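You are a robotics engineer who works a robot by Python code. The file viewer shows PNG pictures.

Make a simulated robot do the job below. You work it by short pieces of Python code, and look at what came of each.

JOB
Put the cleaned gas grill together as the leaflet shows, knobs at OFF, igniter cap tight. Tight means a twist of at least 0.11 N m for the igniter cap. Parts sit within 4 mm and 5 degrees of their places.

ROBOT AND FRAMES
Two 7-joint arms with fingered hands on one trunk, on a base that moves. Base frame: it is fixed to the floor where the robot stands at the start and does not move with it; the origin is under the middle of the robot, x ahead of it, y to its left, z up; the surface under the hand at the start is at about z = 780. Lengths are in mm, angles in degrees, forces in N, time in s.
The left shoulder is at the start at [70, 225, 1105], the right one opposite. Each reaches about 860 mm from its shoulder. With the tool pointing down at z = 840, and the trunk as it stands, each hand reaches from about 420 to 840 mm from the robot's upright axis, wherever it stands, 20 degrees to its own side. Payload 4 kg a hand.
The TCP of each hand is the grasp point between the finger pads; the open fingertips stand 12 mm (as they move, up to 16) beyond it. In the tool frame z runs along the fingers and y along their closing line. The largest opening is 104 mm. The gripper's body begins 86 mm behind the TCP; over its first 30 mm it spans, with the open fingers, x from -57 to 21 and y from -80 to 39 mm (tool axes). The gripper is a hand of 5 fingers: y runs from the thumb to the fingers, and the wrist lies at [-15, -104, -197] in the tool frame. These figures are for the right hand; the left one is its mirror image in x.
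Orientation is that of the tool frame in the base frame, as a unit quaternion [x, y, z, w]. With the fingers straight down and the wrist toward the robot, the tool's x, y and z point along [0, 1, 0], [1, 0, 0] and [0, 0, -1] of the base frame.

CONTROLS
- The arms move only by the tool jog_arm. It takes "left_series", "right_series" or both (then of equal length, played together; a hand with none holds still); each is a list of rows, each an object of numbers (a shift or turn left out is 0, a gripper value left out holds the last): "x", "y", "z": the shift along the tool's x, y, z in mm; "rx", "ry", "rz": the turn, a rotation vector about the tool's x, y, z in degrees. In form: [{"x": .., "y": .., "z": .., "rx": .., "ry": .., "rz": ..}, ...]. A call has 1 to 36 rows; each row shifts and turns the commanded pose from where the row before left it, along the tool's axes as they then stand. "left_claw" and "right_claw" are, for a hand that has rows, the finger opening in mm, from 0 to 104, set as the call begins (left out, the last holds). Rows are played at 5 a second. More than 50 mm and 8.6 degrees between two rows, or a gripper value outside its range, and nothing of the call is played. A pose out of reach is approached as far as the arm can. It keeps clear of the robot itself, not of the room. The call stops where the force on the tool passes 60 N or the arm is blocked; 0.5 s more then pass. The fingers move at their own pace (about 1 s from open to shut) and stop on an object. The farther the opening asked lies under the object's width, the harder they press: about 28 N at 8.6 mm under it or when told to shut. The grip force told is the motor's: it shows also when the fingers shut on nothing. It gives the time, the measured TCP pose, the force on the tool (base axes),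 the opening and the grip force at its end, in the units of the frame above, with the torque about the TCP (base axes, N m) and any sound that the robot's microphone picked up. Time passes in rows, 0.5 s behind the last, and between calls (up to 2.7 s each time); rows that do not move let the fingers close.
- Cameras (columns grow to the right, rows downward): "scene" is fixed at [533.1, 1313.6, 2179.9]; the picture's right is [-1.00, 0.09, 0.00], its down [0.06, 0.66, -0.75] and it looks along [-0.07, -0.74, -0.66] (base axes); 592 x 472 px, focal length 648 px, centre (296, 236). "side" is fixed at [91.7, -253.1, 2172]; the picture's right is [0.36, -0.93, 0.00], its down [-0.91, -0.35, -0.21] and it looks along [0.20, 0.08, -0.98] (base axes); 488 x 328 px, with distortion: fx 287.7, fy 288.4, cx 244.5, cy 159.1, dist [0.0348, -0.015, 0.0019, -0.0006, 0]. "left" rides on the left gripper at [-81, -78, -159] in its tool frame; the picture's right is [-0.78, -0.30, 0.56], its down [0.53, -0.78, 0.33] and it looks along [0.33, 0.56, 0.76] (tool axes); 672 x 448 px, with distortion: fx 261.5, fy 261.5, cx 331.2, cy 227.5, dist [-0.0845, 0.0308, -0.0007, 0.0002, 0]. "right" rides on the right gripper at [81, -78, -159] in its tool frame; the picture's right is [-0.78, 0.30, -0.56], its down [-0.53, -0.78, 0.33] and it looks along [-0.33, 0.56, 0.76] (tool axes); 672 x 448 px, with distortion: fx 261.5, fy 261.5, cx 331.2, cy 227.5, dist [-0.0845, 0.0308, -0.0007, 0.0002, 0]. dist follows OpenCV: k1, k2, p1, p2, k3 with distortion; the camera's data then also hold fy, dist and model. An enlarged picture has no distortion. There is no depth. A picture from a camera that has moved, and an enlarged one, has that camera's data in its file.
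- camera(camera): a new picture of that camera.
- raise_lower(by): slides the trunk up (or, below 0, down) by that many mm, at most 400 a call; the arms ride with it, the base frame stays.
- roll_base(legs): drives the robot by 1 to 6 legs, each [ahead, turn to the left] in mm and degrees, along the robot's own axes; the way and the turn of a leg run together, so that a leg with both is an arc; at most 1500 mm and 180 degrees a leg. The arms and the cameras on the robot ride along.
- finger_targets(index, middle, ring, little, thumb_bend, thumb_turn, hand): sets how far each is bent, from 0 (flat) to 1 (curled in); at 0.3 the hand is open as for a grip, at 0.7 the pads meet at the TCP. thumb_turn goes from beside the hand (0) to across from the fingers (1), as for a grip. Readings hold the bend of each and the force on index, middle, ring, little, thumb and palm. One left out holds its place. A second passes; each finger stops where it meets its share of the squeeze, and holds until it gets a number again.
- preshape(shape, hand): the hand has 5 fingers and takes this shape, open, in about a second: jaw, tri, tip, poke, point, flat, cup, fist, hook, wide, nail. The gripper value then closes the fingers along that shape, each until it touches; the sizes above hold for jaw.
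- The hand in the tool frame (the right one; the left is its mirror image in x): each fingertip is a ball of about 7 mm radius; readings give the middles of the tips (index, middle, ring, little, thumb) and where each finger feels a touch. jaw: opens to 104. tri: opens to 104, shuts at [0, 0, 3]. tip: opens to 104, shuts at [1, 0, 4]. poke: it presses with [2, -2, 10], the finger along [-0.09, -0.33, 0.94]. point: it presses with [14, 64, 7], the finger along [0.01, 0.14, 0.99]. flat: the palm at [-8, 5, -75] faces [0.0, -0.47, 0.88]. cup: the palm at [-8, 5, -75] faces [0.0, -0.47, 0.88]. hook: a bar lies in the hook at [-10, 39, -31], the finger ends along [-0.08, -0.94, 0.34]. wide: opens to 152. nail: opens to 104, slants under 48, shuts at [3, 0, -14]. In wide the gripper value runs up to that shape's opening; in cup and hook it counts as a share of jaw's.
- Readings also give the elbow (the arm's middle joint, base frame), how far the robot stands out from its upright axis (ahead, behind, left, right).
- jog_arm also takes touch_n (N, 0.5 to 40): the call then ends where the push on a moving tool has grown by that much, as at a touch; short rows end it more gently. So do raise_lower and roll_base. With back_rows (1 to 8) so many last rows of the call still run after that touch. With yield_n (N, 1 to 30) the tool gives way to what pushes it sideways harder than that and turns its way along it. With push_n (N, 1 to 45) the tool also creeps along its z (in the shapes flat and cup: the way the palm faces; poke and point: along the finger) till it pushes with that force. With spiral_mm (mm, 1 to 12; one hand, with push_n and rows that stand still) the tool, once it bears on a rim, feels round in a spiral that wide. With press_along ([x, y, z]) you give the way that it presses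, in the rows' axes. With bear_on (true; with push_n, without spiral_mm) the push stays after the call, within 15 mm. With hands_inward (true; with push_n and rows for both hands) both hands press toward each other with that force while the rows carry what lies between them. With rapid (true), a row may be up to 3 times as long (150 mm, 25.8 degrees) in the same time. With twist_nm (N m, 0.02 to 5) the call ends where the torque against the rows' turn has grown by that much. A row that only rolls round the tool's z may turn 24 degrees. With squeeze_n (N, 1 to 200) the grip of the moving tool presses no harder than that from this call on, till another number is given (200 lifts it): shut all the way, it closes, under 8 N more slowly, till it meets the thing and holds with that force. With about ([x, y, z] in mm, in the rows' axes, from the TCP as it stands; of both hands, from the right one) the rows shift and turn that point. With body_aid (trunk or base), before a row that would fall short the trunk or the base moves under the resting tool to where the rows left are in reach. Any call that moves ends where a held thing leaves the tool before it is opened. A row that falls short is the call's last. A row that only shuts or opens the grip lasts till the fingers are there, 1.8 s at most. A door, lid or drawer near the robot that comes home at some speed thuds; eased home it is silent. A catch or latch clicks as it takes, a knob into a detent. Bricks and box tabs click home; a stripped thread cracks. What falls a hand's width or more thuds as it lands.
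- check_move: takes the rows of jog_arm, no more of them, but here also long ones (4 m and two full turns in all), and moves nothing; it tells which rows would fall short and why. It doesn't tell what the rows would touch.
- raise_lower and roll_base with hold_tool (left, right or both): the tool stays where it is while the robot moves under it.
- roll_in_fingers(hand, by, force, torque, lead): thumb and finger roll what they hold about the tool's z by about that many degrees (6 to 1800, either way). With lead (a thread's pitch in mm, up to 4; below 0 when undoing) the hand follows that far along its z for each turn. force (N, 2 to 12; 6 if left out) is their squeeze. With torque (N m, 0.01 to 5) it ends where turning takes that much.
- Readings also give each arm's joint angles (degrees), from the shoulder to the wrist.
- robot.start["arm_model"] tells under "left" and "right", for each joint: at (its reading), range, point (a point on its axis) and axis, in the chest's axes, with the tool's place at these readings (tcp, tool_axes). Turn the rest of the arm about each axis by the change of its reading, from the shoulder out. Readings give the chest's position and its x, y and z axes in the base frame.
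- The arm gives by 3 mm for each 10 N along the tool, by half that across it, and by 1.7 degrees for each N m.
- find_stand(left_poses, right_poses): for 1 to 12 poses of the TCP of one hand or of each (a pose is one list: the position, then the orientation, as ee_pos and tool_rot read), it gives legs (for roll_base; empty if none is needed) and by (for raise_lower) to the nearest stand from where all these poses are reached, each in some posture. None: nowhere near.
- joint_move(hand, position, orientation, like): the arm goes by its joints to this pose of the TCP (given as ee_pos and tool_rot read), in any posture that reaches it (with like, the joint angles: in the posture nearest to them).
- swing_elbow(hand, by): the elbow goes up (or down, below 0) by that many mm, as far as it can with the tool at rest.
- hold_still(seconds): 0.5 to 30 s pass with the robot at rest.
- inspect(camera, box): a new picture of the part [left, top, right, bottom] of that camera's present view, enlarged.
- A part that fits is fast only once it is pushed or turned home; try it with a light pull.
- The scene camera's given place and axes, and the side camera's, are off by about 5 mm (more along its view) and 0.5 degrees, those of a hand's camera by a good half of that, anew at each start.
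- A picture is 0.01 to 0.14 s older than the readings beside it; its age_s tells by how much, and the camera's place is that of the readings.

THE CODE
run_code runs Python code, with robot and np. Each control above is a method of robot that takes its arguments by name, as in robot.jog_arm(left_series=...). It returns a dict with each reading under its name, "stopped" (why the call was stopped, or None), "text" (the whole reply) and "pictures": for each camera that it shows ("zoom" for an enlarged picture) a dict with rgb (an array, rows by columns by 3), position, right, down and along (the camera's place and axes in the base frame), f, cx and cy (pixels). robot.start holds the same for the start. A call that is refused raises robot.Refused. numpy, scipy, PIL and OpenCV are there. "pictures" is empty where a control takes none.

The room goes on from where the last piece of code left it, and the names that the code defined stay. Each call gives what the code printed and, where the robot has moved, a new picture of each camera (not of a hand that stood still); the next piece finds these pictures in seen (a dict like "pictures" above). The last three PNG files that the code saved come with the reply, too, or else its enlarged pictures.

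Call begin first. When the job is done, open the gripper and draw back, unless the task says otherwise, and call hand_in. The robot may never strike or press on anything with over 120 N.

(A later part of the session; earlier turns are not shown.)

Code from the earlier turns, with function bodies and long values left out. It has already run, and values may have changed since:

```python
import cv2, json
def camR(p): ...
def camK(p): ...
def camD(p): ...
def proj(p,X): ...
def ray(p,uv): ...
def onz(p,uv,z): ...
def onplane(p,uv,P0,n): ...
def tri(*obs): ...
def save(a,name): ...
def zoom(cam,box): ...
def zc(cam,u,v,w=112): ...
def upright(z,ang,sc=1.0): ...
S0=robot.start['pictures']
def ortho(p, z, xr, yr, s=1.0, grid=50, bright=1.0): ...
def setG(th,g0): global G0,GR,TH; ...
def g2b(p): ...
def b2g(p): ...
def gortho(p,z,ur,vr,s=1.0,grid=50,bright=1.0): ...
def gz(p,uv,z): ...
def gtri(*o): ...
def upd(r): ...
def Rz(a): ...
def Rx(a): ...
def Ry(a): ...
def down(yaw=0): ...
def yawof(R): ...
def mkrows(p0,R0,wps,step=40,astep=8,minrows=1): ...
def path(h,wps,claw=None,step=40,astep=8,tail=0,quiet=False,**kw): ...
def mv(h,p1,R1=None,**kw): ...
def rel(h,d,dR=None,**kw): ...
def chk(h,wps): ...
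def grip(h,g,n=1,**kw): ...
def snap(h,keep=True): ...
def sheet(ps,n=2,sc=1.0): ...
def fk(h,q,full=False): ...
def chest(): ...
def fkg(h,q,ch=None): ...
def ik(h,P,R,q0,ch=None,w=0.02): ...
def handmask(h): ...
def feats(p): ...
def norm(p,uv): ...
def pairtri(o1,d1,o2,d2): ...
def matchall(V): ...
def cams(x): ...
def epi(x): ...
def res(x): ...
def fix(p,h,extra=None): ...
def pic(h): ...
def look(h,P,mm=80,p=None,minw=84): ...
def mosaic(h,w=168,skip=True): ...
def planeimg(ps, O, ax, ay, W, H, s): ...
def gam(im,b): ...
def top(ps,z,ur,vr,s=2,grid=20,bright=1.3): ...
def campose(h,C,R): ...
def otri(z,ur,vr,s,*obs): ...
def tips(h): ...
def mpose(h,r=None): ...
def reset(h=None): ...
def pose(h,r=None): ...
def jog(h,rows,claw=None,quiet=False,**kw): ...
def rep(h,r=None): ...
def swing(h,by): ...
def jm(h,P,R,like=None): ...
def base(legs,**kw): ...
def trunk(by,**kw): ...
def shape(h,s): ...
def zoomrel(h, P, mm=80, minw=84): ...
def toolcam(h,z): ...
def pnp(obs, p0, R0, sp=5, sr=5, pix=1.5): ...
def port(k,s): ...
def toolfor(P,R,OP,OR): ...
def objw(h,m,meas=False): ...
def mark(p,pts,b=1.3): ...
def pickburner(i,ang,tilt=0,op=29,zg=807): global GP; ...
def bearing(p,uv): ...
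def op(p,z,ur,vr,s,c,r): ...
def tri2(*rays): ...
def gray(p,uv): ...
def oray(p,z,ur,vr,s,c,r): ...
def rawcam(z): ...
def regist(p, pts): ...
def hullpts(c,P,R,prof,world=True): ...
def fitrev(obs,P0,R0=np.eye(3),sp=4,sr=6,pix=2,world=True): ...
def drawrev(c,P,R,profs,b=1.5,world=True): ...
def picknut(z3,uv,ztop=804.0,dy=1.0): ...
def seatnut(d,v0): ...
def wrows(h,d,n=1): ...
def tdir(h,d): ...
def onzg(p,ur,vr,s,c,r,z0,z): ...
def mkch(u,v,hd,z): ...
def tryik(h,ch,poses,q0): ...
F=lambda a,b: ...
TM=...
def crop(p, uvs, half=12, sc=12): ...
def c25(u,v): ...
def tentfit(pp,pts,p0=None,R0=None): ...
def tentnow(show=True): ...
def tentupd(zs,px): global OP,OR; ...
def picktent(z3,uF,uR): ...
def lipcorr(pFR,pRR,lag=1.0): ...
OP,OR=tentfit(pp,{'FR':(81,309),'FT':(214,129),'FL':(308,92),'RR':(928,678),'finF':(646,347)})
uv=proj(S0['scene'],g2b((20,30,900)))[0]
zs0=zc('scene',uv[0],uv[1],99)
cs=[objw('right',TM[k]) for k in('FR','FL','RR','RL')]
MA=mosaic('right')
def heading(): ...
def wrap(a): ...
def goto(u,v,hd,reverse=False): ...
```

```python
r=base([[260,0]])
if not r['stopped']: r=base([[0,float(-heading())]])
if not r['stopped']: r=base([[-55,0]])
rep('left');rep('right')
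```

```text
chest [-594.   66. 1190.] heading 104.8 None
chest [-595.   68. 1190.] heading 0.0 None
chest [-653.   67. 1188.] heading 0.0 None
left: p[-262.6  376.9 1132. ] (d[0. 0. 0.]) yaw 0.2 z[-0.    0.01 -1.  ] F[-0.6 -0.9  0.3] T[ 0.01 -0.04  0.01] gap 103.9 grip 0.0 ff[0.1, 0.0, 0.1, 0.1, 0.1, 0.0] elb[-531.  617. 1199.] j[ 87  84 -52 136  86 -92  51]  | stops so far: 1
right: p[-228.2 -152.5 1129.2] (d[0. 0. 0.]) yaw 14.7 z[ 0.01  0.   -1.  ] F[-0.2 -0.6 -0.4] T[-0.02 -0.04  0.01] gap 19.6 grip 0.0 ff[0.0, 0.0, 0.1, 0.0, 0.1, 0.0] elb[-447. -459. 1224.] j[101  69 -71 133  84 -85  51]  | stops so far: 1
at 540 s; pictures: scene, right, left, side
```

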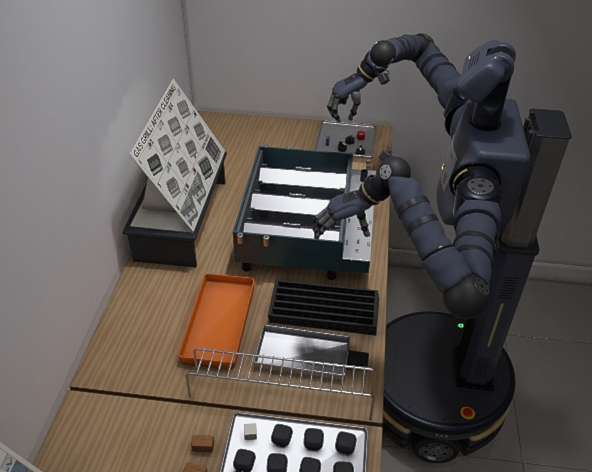

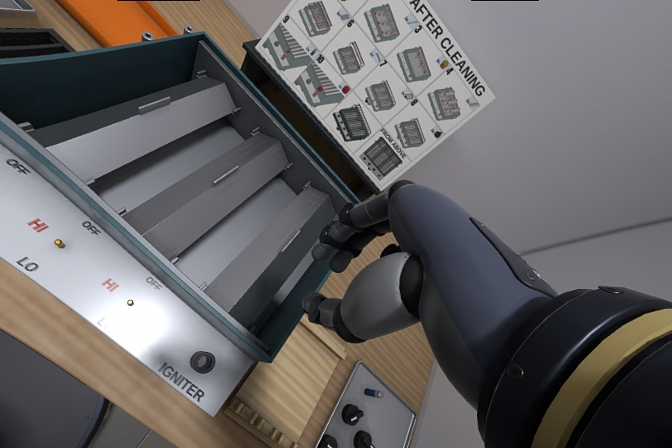

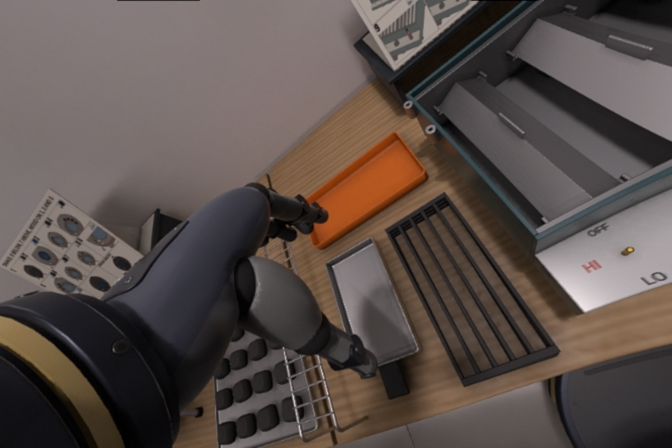

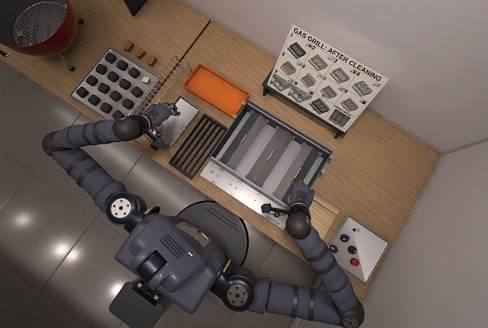

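```python
r=mv('right',(-220,-350,1120),down(20),quiet=True)
shape('left','tri')
R=down(-60);r=mv('left',campose('left',(-260,330,1190),R),R,tail=3,claw=10);MG=mosaic('left');PG=pic('left')
r=mv('left',campose('left',(-260,600,1190),R),R,tail=3);MH=mosaic('left');PH=pic('left')
save(top(MG,812,(-400,-40),(210,560),2.8,20,1.6),'a.png');save(top(MH,812,(-400,-40),(210,560),2.8,20,1.6),'b.png')
```

```text
left: p[-262.6  376.9 1132. ] (d[ 2.5 -0.5 -1. ]) yaw 0.2 z[-0.    0.01 -1.  ] F[-0.1 -0.2 -0.5] T[0.03 0.01 0.  ] gap 101.9 grip 0.1 ff[0.0, 0.0, 0.1, 0.0, 0.1, 0.1] elb[-532.  617. 1196.] j[ 87  84 -52 136  86 -92  51]  | stops so far: 1
left: p[-150.9  303.6 1029.6] (d[-0.   0.5 -1.1]) yaw -59.9 z[-0.  0. -1.] F[0.  0.8 0. ] T[-0.    0.01  0.01] gap 9.3 grip 0.1 ff[0.0, 0.0, 0.1, 0.0, 0.0, 0.1] elb[-429.  582. 1154.] j[ 72  65 -62 108  99 -69 -20]  | stops so far: 1
left: p[-148.8  571.9 1031.4] (d[ 1.4 -0.7  0.3]) yaw -60.1 z[-0. -0. -1.] F[ 0.6 -0.2 -0.6] T[ 0.   -0.01 -0.02] gap 9.4 grip 0.0 ff[0.1, 0.0, 0.0, 0.0, 0.0, 0.0] elb[-485.  607. 1164.] j[ 70  75 -55  70 114 -88 -65]  | stops so far: 1
at 547 s; pictures: scene, right, left, side, a.png, b.png
```

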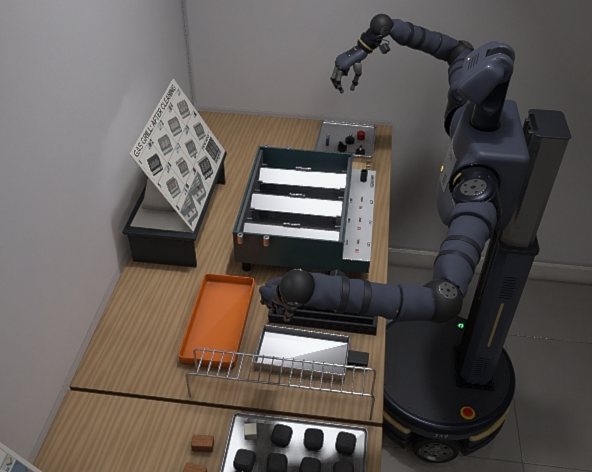

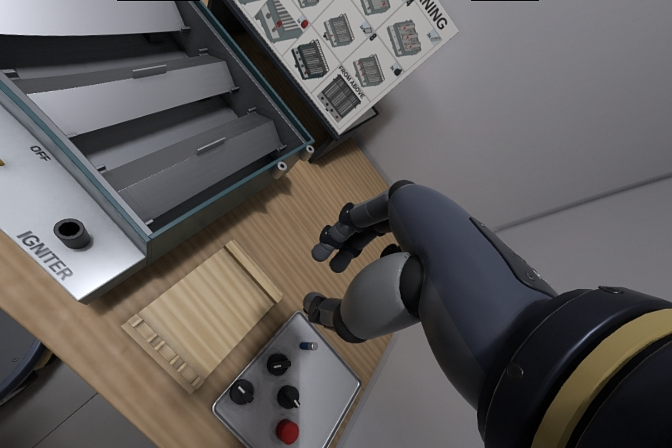

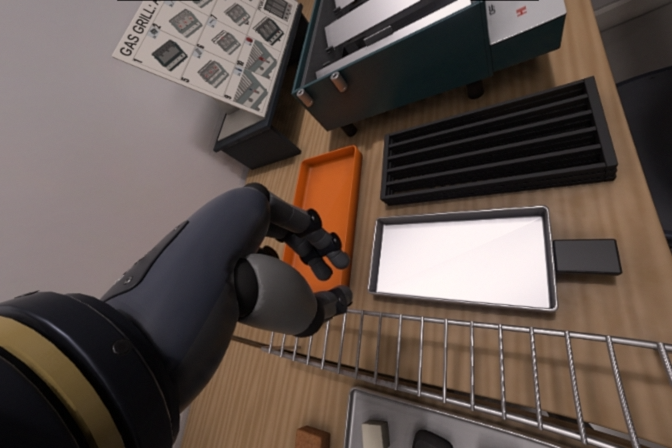

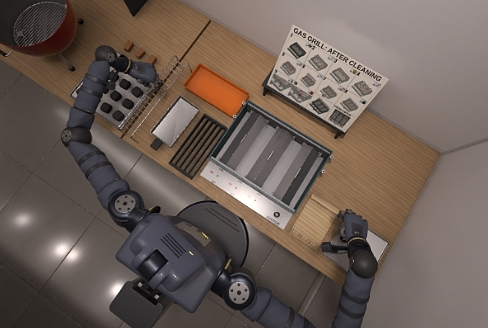

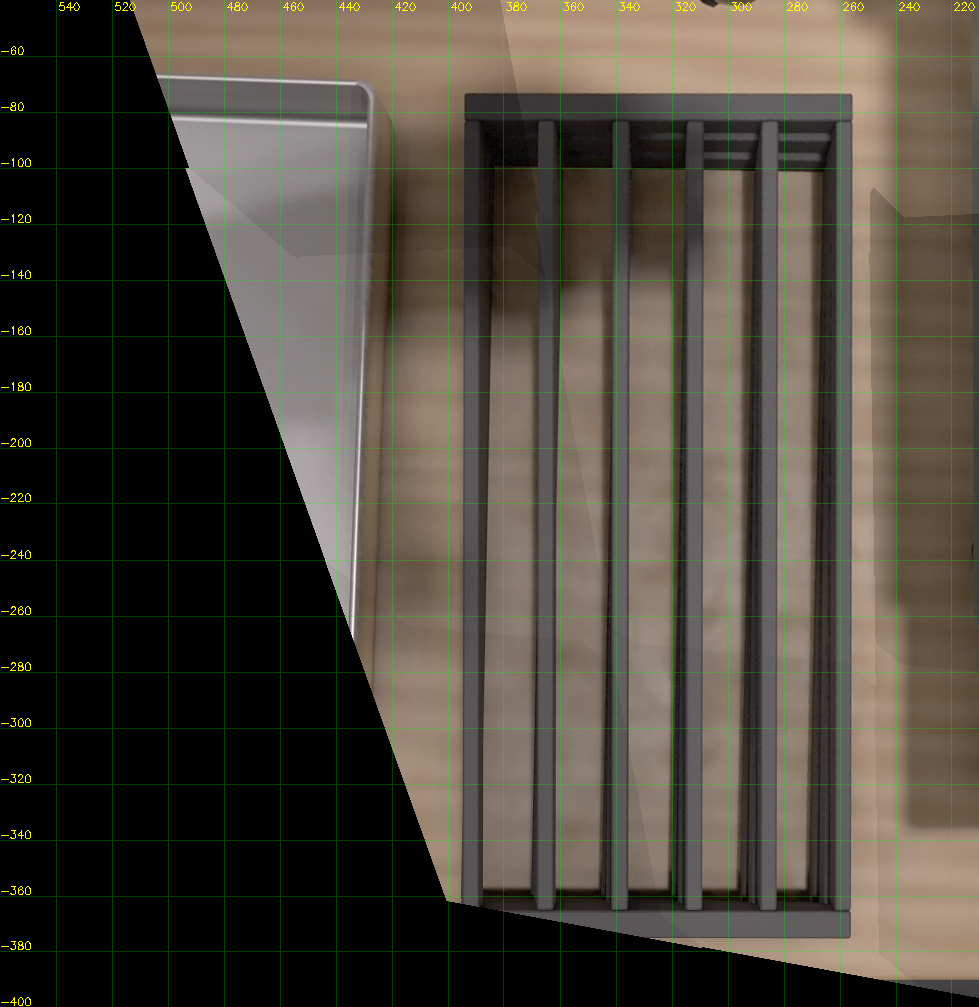

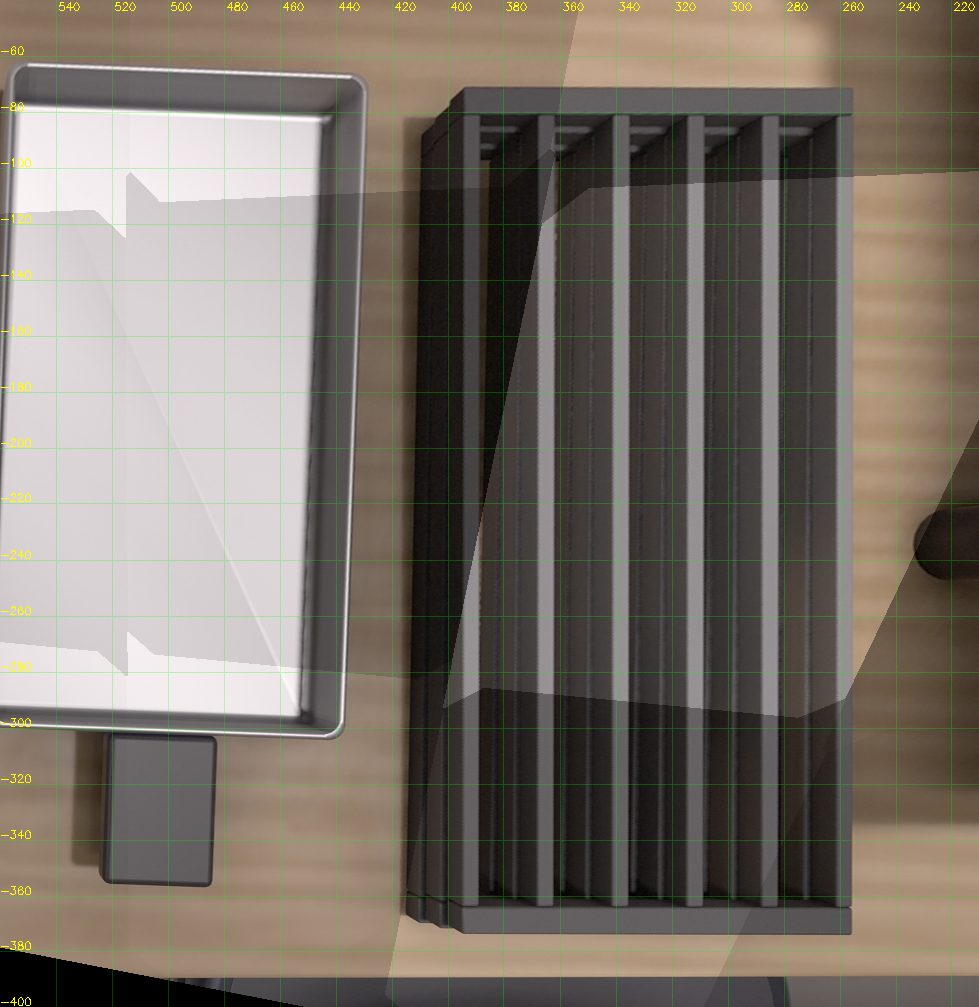

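```python
shape('left','jaw');grip('left',92,n=3,quiet=True);tips('left')
GC=np.array([-223.3,324.8])
r=mv('left',(GC[0]-4,GC[1],1000),down(-90),step=35,quiet=True)
r=mv('left',(GC[0]-4,GC[1],880),down(-90),step=25,tail=2,quiet=True)
r=mv('left',(GC[0]-4,GC[1],832),down(-90),step=12,tail=2,touch_n=5);tips('left')
z3=zoomrel('left',(0,0,20),200);save(gam(z3['rgb'],1.7),'a.png')
t=top([z3],812,(-290,-160),(250,400),4,10,1.8);save(t,'b.png')
```

```text
left: p[-148.8  571.9 1031.4] (d[ 1.5 -1.1  0.5]) yaw -60.1 z[-0. -0. -1.] F[ 0.2 -0.1 -1. ] T[-0.02 -0.01 -0.04] gap 96.9 grip 0.0 ff[0.0, 0.0, 0.1, 0.1, 0.0, 0.0] elb[-485.  607. 1164.] j[ 70  75 -55  70 114 -88 -65]  | stops so far: 1
tips tool [[-5.5, 52.9, 3.5], [11.3, 53.7, 4.7], [28.3, 53.1, 0.4], [41.6, 52.4, -15.9], [0.0, -53.4, 2.9]]
tips world [[-126.7, 522.9, 1028.2], [-111.7, 530.5, 1027.0], [-97.2, 539.5, 1031.2], [-86.0, 546.8, 1047.5], [-174.7, 617.9, 1028.6]]
left: p[-227.3  325.2  831.9] (d[ 0.   0.8 -0.2]) yaw -90.0 z[-0. -0. -1.] F[ 0.2 -0.1 -0.5] T[-0.    0.01  0.  ] gap 91.1 grip 0.2 ff[0.0, 0.1, 0.0, 0.1, 0.1, 0.0] elb[-466.  590. 1097.] j[ 50  68 -69 105 107 -59 -68]  | stops so far: 1
tips tool [[-5.5, 52.9, 3.5], [11.3, 53.7, 4.7], [28.3, 53.1, 0.4], [41.6, 52.4, -15.9], [0.0, -53.4, 2.9]]
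tips world [[-232.8, 272.3, 828.5], [-216.0, 271.5, 827.3], [-199.0, 272.1, 831.6], [-185.7, 272.8, 847.9], [-227.3, 378.6, 828.9]]
at 555 s; pictures: scene, left, side, a.png, b.png
```

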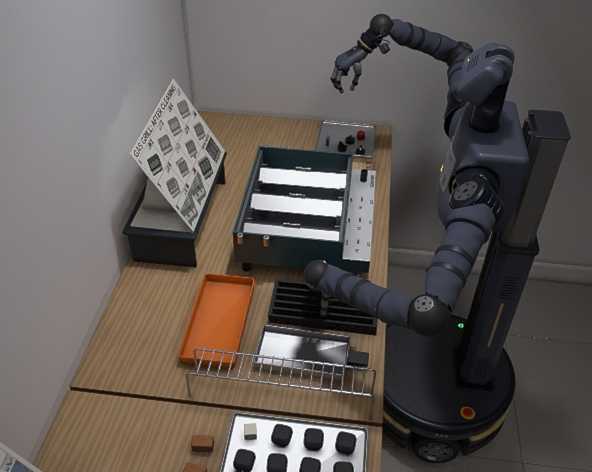

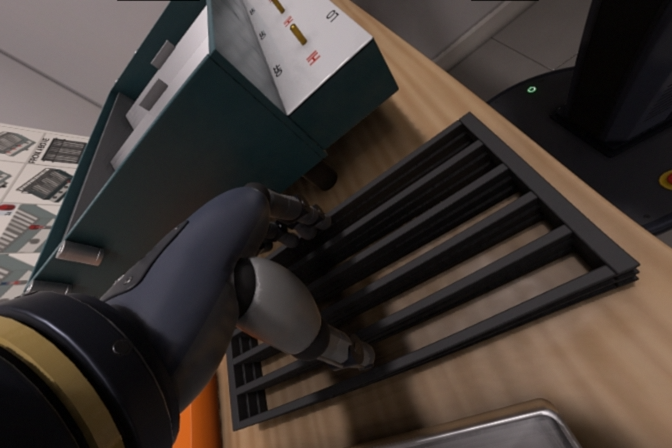

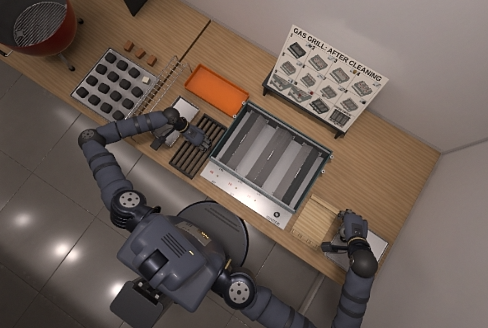

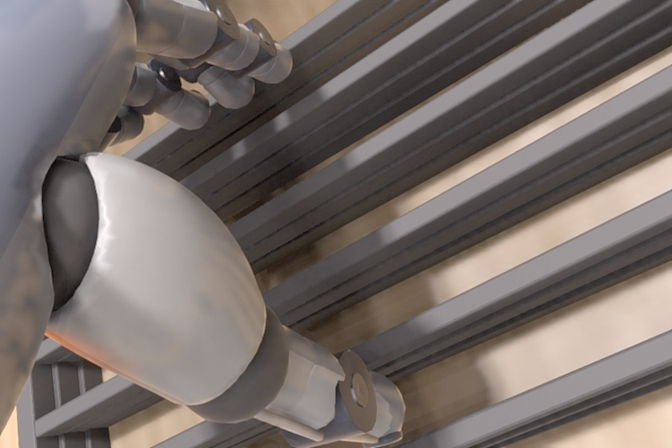

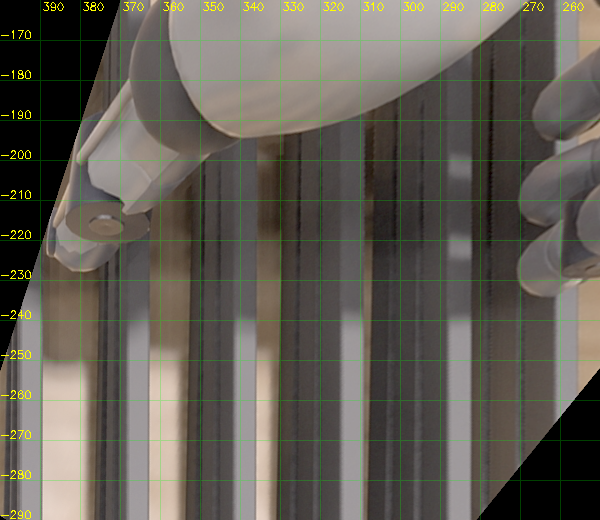

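```python
r=rel('left',(0,-0.5,811.3-pose('left')[0][2]),step=4,touch_n=4,tail=2)
if not r['stopped']:
    r=grip('left',0,n=6,squeeze_n=24);tips('left')
    r=rel('left',(0,0,24),step=4,tail=3)
    uv=proj(S0['scene'],g2b((*GC,812)))[0];save(gam(zc('scene',uv[0],uv[1],140)['rgb'],1.7),'a.png')
```

```text
left: p[-227.   324.7  811. ] (d[ 0.7  0.1 -1. ]) yaw -90.0 z[-0. -0. -1.] F[-0.2  0.5  0.9] T[-0.05 -0.01 -0.02] gap 90.9 grip 0.0 ff[0.0, 1.2, 0.1, 0.0, 0.1, 0.0] elb[-465.  588. 1091.] j[ 48  67 -70 103 106 -58 -70]  | stops so far: 1
left: p[-226.8  324.8  810.8] (d[ 0.8  0.3 -0.7]) yaw -90.1 z[-0. -0. -1.] F[ 0.2  0.8 -0.4] T[ 0.04 -0.02 -0.07] gap 85.1 grip 23.8 ff[11.1, 6.4, 3.5, 0.0, 22.2, 0.0] elb[-466.  590. 1092.] j[ 48  67 -70 103 106 -58 -70]  | stops so far: 1
tips tool [[-6.0, 47.8, 3.2], [10.8, 47.8, 4.4], [26.9, 47.3, 0.3], [43.9, 45.8, -13.5], [-0.1, -47.0, 3.7]]
tips world [[-232.8, 277.0, 807.7], [-216.0, 277.0, 806.5], [-199.9, 277.5, 810.6], [-182.9, 279.0, 824.3], [-226.8, 371.8, 807.0]]
left: p[-227.3  324.9  834.6] (d[-1.9  0.6 -0.8]) yaw -90.1 z[-0. -0. -1.] F[ -0.   -0.3 -10.8] T[0.01 0.02 0.01] gap 85.9 grip 24.0 ff[11.8, 6.0, 3.5, 0.0, 21.3, 0.1] elb[-468.  591. 1099.] j[ 50  68 -68 105 107 -60 -67]  | stops so far: 1
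at 561 s; pictures: scene, left, side, a.png
```

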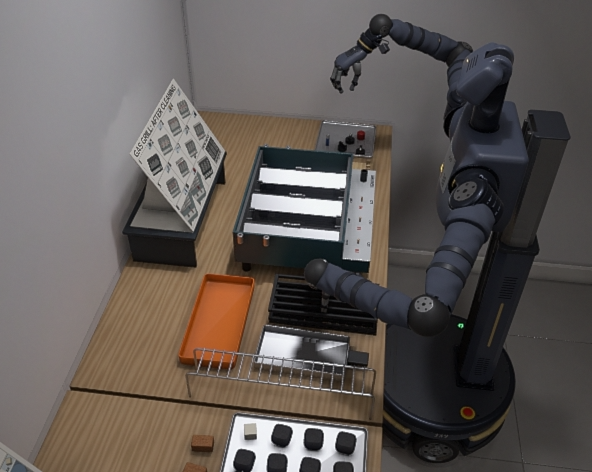

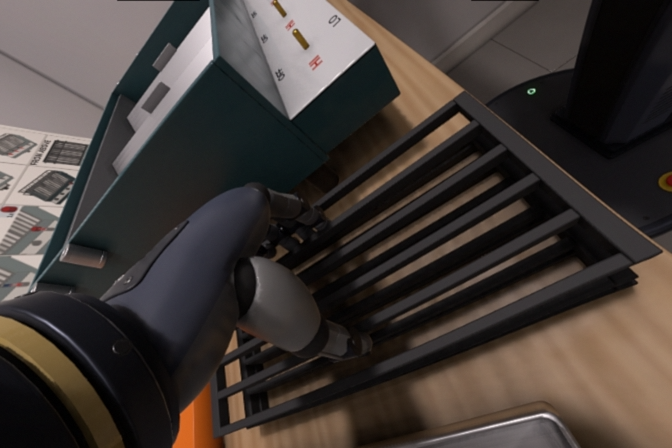

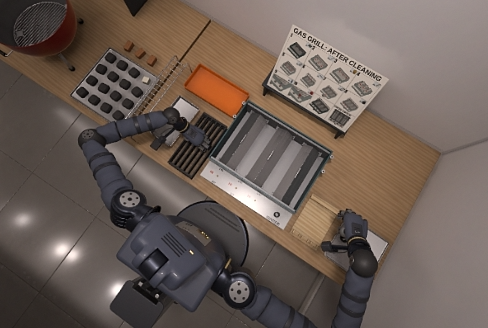

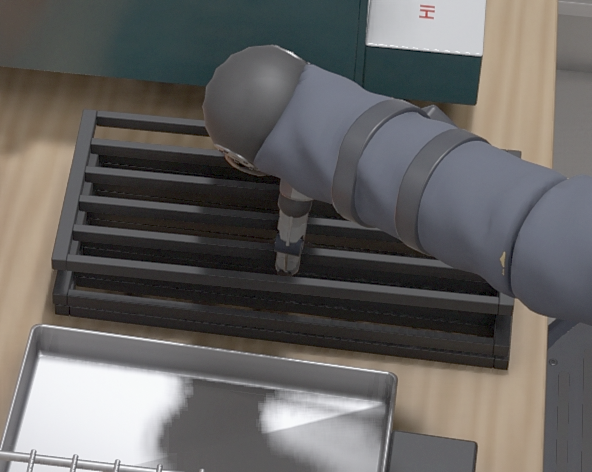

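```python
GM={'FR':(-150.7,-69.2,0),'FL':(-150.7,69.2,0),'RL':(150.7,69.2,0),'RR':(150.7,-69.2,0)}
r=jog('left',[{'x':0}]*4,squeeze_n=30)
za=zoom('left',[420,60,672,280]);upd(robot.hold_still(seconds=2));zb=zoom('left',[420,60,672,280])
print('change',np.abs(cv2.GaussianBlur(za['rgb'].astype(float)/za['rgb'].mean()-zb['rgb']/zb['rgb'].mean(),(0,0),2)).max())
r=rel('left',(0,5,155),step=12,tail=1)
if not r['stopped']: r=mv('left',(-109,-141,990),down(-90),step=18,tail=2)
def gratepics():
    pp=snap('left',False)
    zs=[zoom('left',b) for b in([410,55,522,130],[560,210,672,285],[165,373,277,448])]
    save(gam(sheet(zs),1.6),'a.png');return zs
zs=gratepics()
```

```text
left: p[-227.2  325.   834.6] (d[ 0.4  0.3 -0.1]) yaw -90.1 z[-0. -0. -1.] F[ -0.9   0.  -10.4] T[0.04 0.03 0.  ] gap 86.0 grip 27.8 ff[13.7, 7.8, 4.1, 0.0, 25.9, 0.0] elb[-468.  591. 1099.] j[ 50  68 -68 105 107 -60 -67]  | stops so far: 1
change 2.76227665899888
left: p[-227.4  329.8  989.7] (d[-0.4 -0.4  0.2]) yaw -90.1 z[-0. -0. -1.] F[ -0.7   0.1 -11.1] T[ 0.03  0.01 -0.01] gap 85.6 grip 28.5 ff[14.4, 7.7, 3.9, 0.1, 25.9, 0.1] elb[-470.  603. 1141.] j[ 64  72 -59 112 115 -76 -55]  | stops so far: 1
left: p[-108.3 -140.6  987. ] (d[ 0.2  0.1 -1. ]) yaw -90.2 z[ 0.  0. -1.] F[ -0.4   0.2 -10.1] T[ 0.03  0.03 -0.01] gap 84.7 grip 27.7 ff[13.9, 7.8, 4.0, 0.0, 25.6, 0.0] elb[-255.  230. 1160.] j[ 85  -8 -80  56  98 -64 -32]  | stops so far: 1
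at 574 s; pictures: scene, left, side, a.png
```

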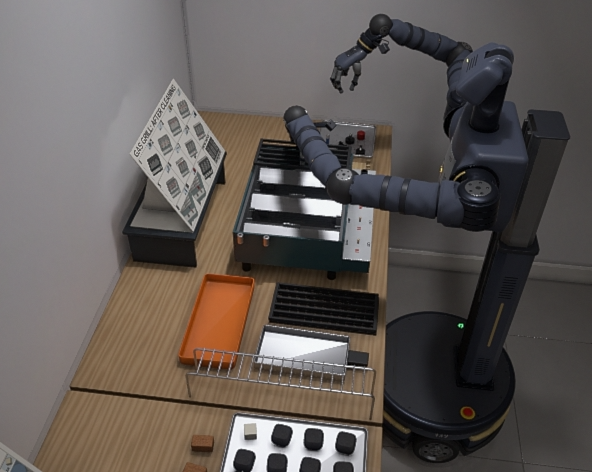

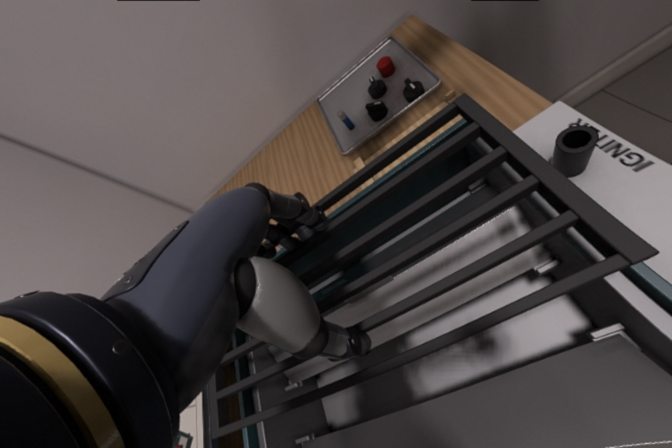

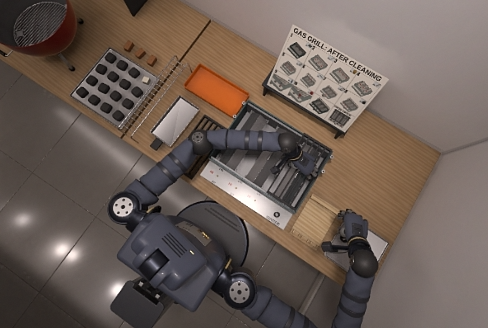

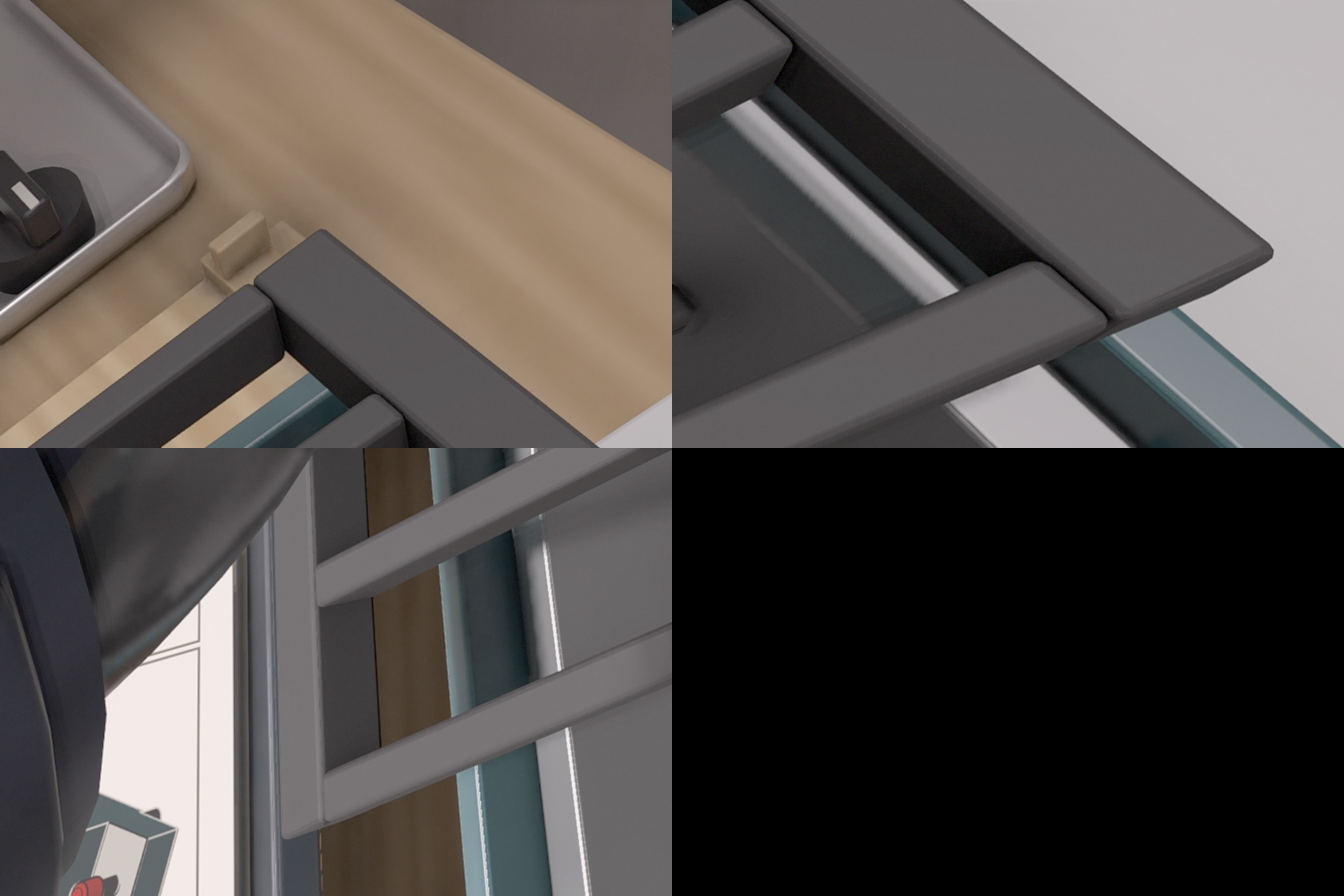

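```python
def gratefit(zs,px):
    global OP,OR
    ms=[(0,(-150.5,-69.0,-0.2)),(0,(-141.1,-69.2,-0.3)),(1,(-150.5,69.0,-0.4)),(1,(-141.1,69.2,-0.6)),(2,(150.5,69.0,-0.4)),(2,(141.1,69.2,-0.6))]
    obs=[(toolcam('left',zs[i]),m,(u-672*(i%2),v-448*(i//2))) for (i,m),(u,v) in zip(ms,px)]
    OP,OR=pnp(obs,np.array([4,0,0.]),down(-90).T,sp=8,sr=6,pix=3);print(OP)
gratefit(zs,[(323,229),(253,284),(1274,252),(1111,321),(281,838),(324,822)])
VG=-140.3
P,R=toolfor((-105,VG,952),np.eye(3),OP,OR);print(P,yawof(R),R[:,2])
r=mv('left',P+[0,0,22],R,step=5,astep=1,tail=1,quiet=True)
r=mv('left',P+[0,0,15],R,step=3,touch_n=5,tail=2)
for k in GM: print(k,objw('left',GM[k]),objw('left',GM[k],1))
zs=gratepics()
zr1=look('right',(-256,-209,955),70);zr2=look('right',(46,-209,955),70);save(gam(sheet([zr1,zr2]),1.5),'b.png')
```

```text
pnp shift [-0.53  1.52 -2.87  0.24  0.41 -0.15] rms px 1.8 sd [0.3  0.14 0.24 0.32 0.22 0.06]
[ 3.47  1.52 -2.87]
[-108.48 -138.78  949.15] -90.14855303621924 [-0.01 -0.   -1.  ]
left: p[-108.8 -138.7  964.3] (d[-0.6  0.1  0.3]) yaw -90.1 z[-0.01 -0.   -1.  ] F[ -0.3   0.4 -10.3] T[-0.01 -0.01 -0.02] gap 84.2 grip 28.0 ff[14.0, 7.3, 3.5, 0.0, 24.9, 0.0] elb[-253.  233. 1153.] j[ 85  -7 -84  56 102 -60 -33]  | stops so far: 1
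FR [-255.96 -209.44  967.01] [-256.53 -209.32  967.03]
FL [-255.97  -71.04  967.17] [-256.55  -70.92  967.52]
RL [ 45.43 -71.03 967.28] [ 44.85 -70.87 967.87]
RR [  45.44 -209.43  967.12] [  44.87 -209.27  967.38]
at 577 s; pictures: scene, left, side, a.png, b.png
```

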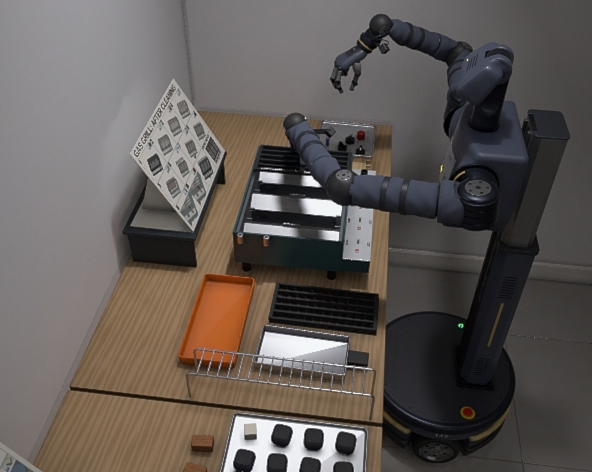

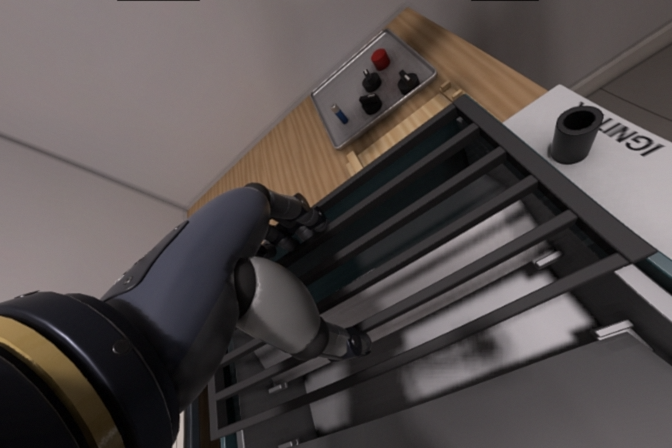

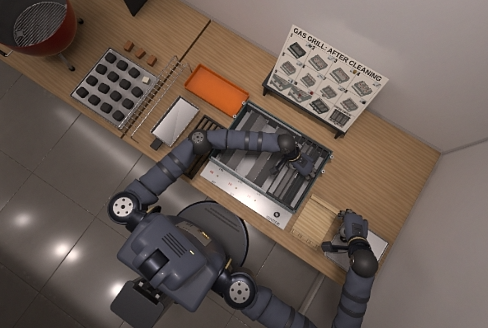

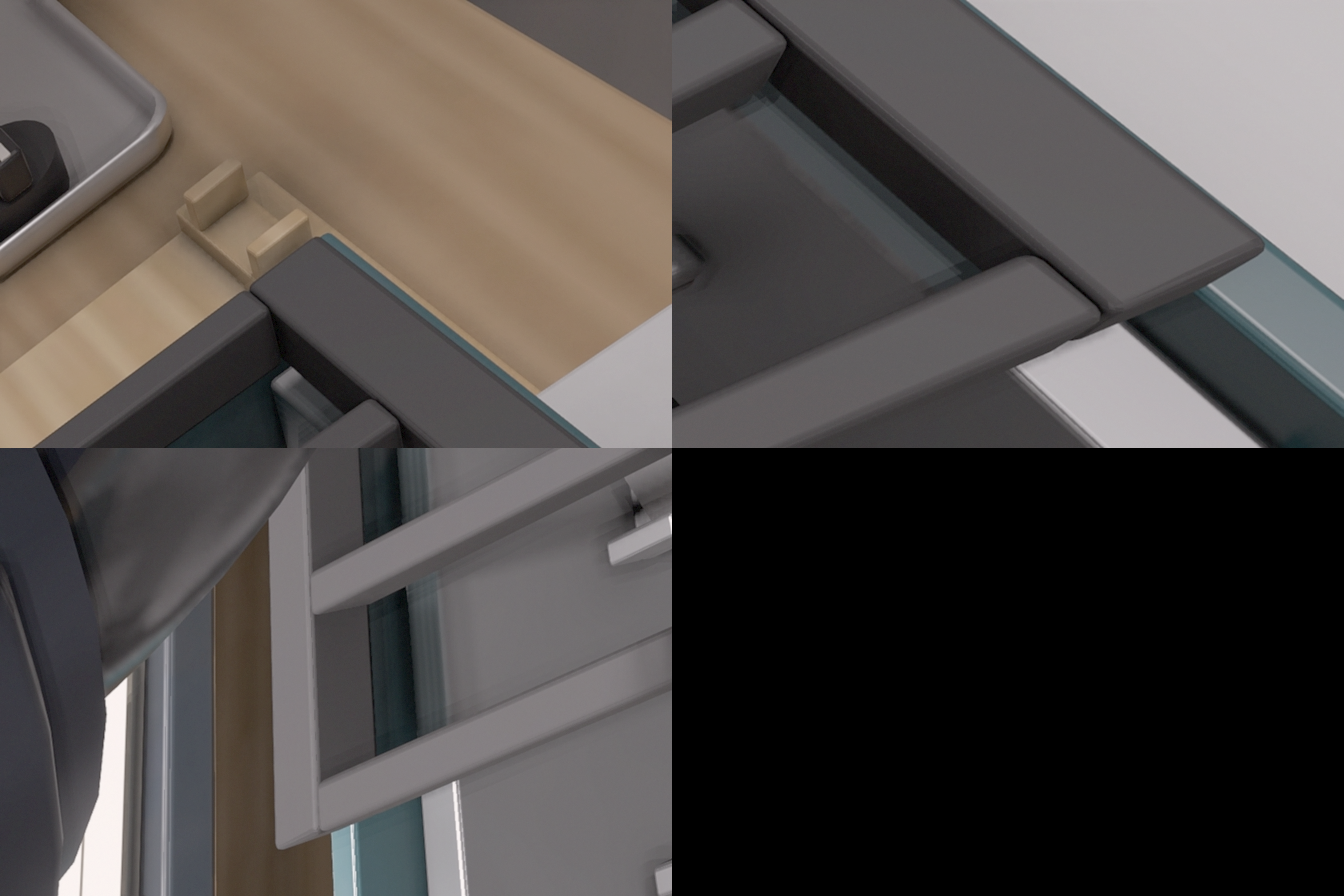

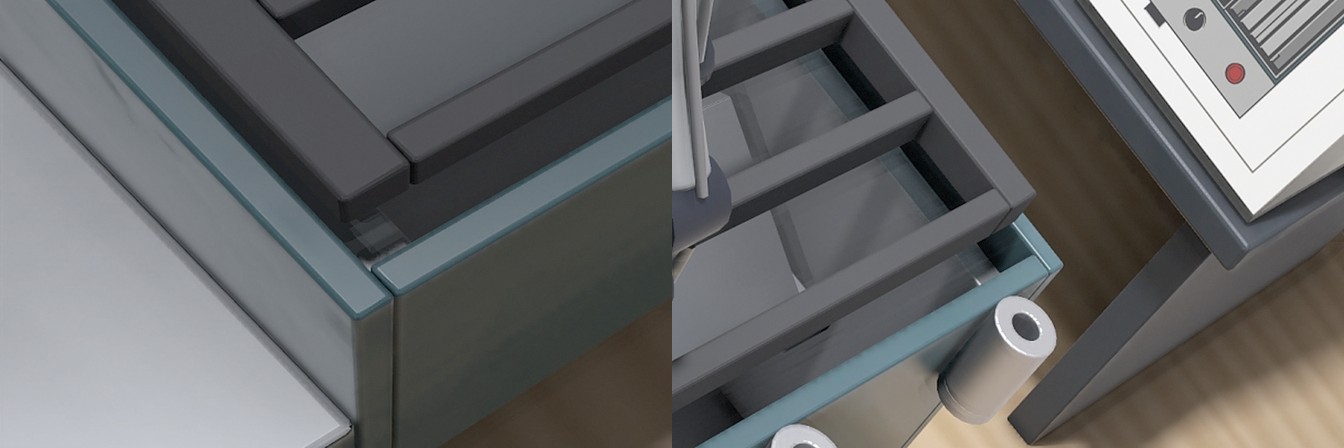

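```python
gratefit(zs,[(319,237),(250,290),(1266,246),(1104,316),(276,849),(319,832)])
for k in GM: print(k,objw('left',GM[k]))
print('rim FR in',gz(zr1,(371,266),953),'rim RR in',gz(zr2,(1035-672,255),953))
print('grate FR top',gz(zr1,(343,199),966.5),'bottom',gz(zr1,(343,221),956),'RR top',gz(zr2,(1034-672,195),966.5))
w=fix(zs[0],'left');print('left cam: rim outer FR',gz(w,(328,233),953))
w=fix(zs[1],'left');print('left cam: front rim inner',gz(w,(1200-672,292),953),'ledge in',gz(w,(1012-672,370),941))
w=fix(zs[2],'left');print('left cam: rear rim inner',gz(w,(354,850-448),953),'ledge in',gz(w,(460,850-448),941))
```

```text
pnp shift [-0.51  1.29 -2.79  0.37  0.8  -0.45] rms px 2.04 sd [0.3  0.14 0.24 0.32 0.22 0.06]
[ 3.49  1.29 -2.79]
FR [-255.57 -210.01  965.75]
FL [-256.31  -71.61  966.21]
RL [ 45.07 -70.   968.38]
RR [  45.82 -208.39  967.92]
rim FR in [-256.51 -215.5   953.  ] rim RR in [  48.87 -215.51  953.  ]
grate FR top [-255.76 -209.18  966.5 ] bottom [-255.68 -208.79  956.  ] RR top [  46.04 -207.4   966.5 ]
left cam: rim outer FR [-262.75 -219.64  953.  ]
left cam: front rim inner [-257.55  -70.2   953.  ] ledge in [-248.79  -70.77  941.  ]
left cam: rear rim inner [ 47.85 -65.81 953.  ] ledge in [ 39.1  -60.91 941.  ]
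at 577 s; pictures: none, as the robot has not moved
```

```python
r=rel('left',(1.0,-3.5,0),Ry(0.4)@Rz(-0.3),tail=1,quiet=True)
r=rel('left',(0,0,-22),step=2,touch_n=8,tail=2)
for k in GM: print(k,objw('left',GM[k]))
zs=gratepics()
zr1=look('right',(-256,-209,955),70);zr2=look('right',(46,-209,955),70);save(gam(sheet([zr1,zr2]),1.5),'b.png')
```

```text
left: p[-107.7 -141.8  948.5] (d[0. 0. 0.]) yaw -90.4 z[-0.01 -0.01 -1.  ] F[ 0.   0.4 -6.1] T[-0.04 -0.01 -0.09] gap 83.9 grip 28.3 ff[13.7, 7.2, 4.1, 0.0, 25.3, 0.0] elb[-259.  226. 1142.] j[ 83  -8 -84  53 101 -60 -35] | STOP: stopped in row 12 (left hand): the force on the tool changed by as much as was asked; the commanded pose now lies on the row's line, as far along as the tool got | stops so far: 1 ; stopped in row 12 (left hand): the force on the tool changed by as much as was asked; the commanded pose now lies on the row's line, as far along as the tool got
FR [-254.78 -212.52  951.11]
FL [-254.99  -74.12  951.25]
RL [ 46.41 -73.67 951.39]
RR [  46.62 -212.07  951.26]
at 580 s; pictures: scene, left, side, a.png, b.png
```

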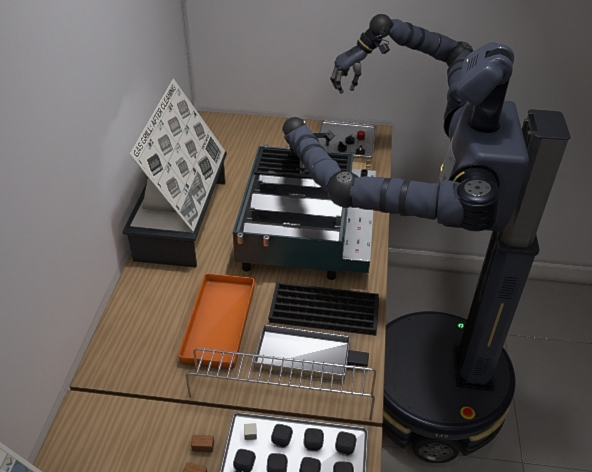

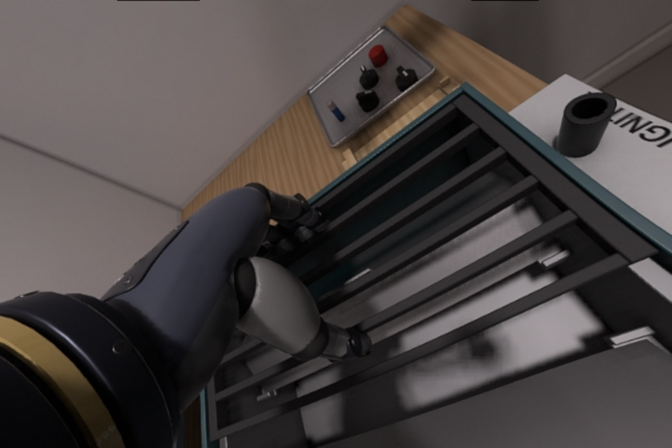

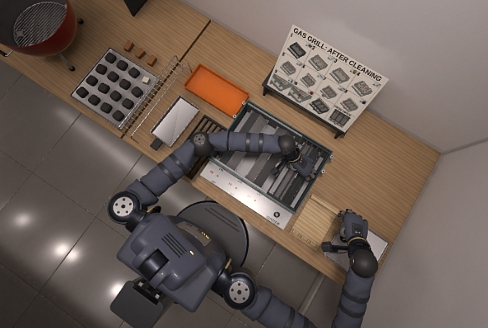

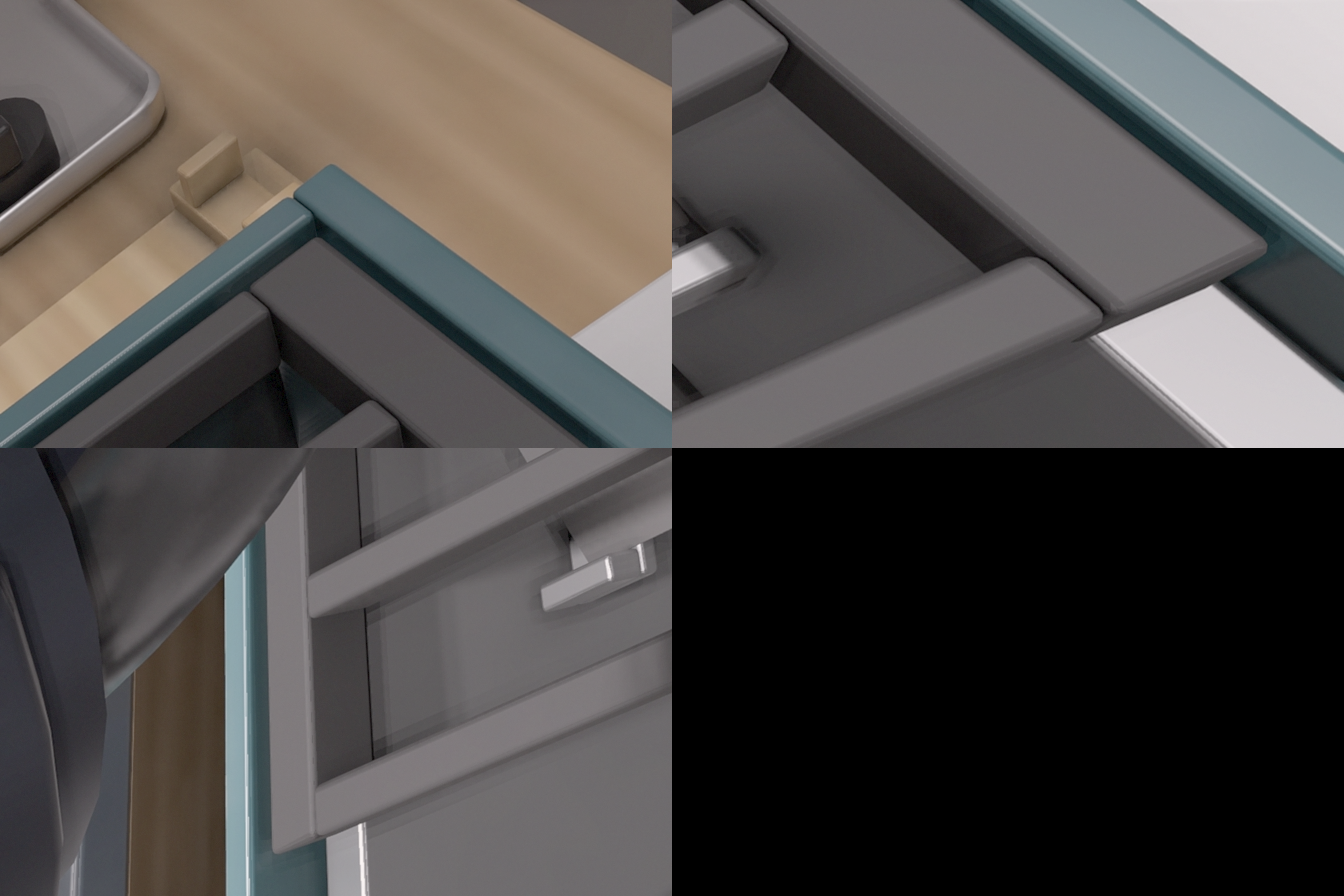

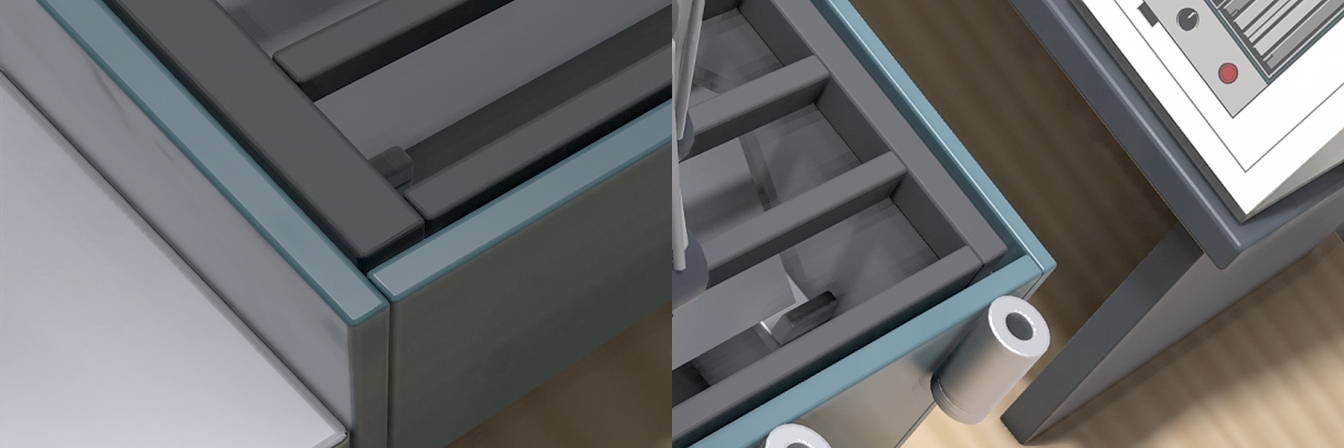

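```python
r=rel('left',(0,0,-2.5),step=1,tail=2)
r=grip('left',92,n=4)
r=rel('left',(0,0,25),step=6,touch_n=6)
r=rel('left',(0,0,30),step=15,quiet=True)
r=mv('left',(GC[0]-4,GC[1]+5,1005),down(-90),step=35,quiet=True)
r=mv('left',(GC[0]-4,GC[1],880),down(-90),step=25,tail=2,quiet=True)
r=mv('left',(GC[0]-4,GC[1],823),down(-90),step=12,tail=2,touch_n=5)
def gratepics2():
    zs=[zoom('left',b) for b in([410,70,522,145],[560,220,672,295],[185,373,297,448])]
    save(gam(sheet(zs),1.6),'a.png');return zs
zs=gratepics2()
```

```text
left: p[-107.6 -141.9  947.1] (d[ 0.1 -0.1  1. ]) yaw -90.2 z[-0.01 -0.01 -1.  ] F[-0.5 -1.8 -3.4] T[-0.02 -0.04  0.05] gap 83.0 grip 27.9 ff[14.6, 7.3, 4.1, 0.0, 24.8, 0.0] elb[-259.  226. 1142.] j[ 83  -8 -84  53 101 -59 -35]  | stops so far: 1
left: p[-107.9 -141.7  947.4] (d[-0.4  0.4  0.7]) yaw -90.2 z[-0.01 -0.01 -1.  ] F[ 0.1 -0.4  0.1] T[-0.03  0.03  0.02] gap 91.8 grip 0.1 ff[0.0, 0.6, 0.0, 0.0, 0.0, 0.0] elb[-259.  226. 1142.] j[ 82  -8 -84  53 101 -60 -35]  | stops so far: 1
left: p[-107.8 -141.7  971.6] (d[ 0.2  0.  -2.3]) yaw -90.2 z[-0.01 -0.01 -1.  ] F[0.3 1.6 0. ] T[0.   0.   0.02] gap 91.9 grip 0.1 ff[0.1, 0.0, 0.0, 0.0, 0.0, 0.0] elb[-257.  229. 1154.] j[ 84  -8 -83  54 101 -61 -34]  | stops so far: 1
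left: p[-227.5  325.4  822.7] (d[-0.4  1.1 -0.6]) yaw -90.0 z[ 0.  0. -1.] F[ 0.1 -0.1  1. ] T[-0.02 -0.    0.02] gap 91.9 grip 0.1 ff[0.0, 0.0, 0.2, 0.1, 0.0, 0.0] elb[-456.  591. 1126.] j[ 64  69 -88 104 112 -53 -70]  | stops so far: 1
at 595 s; pictures: scene, left, side, a.png
```

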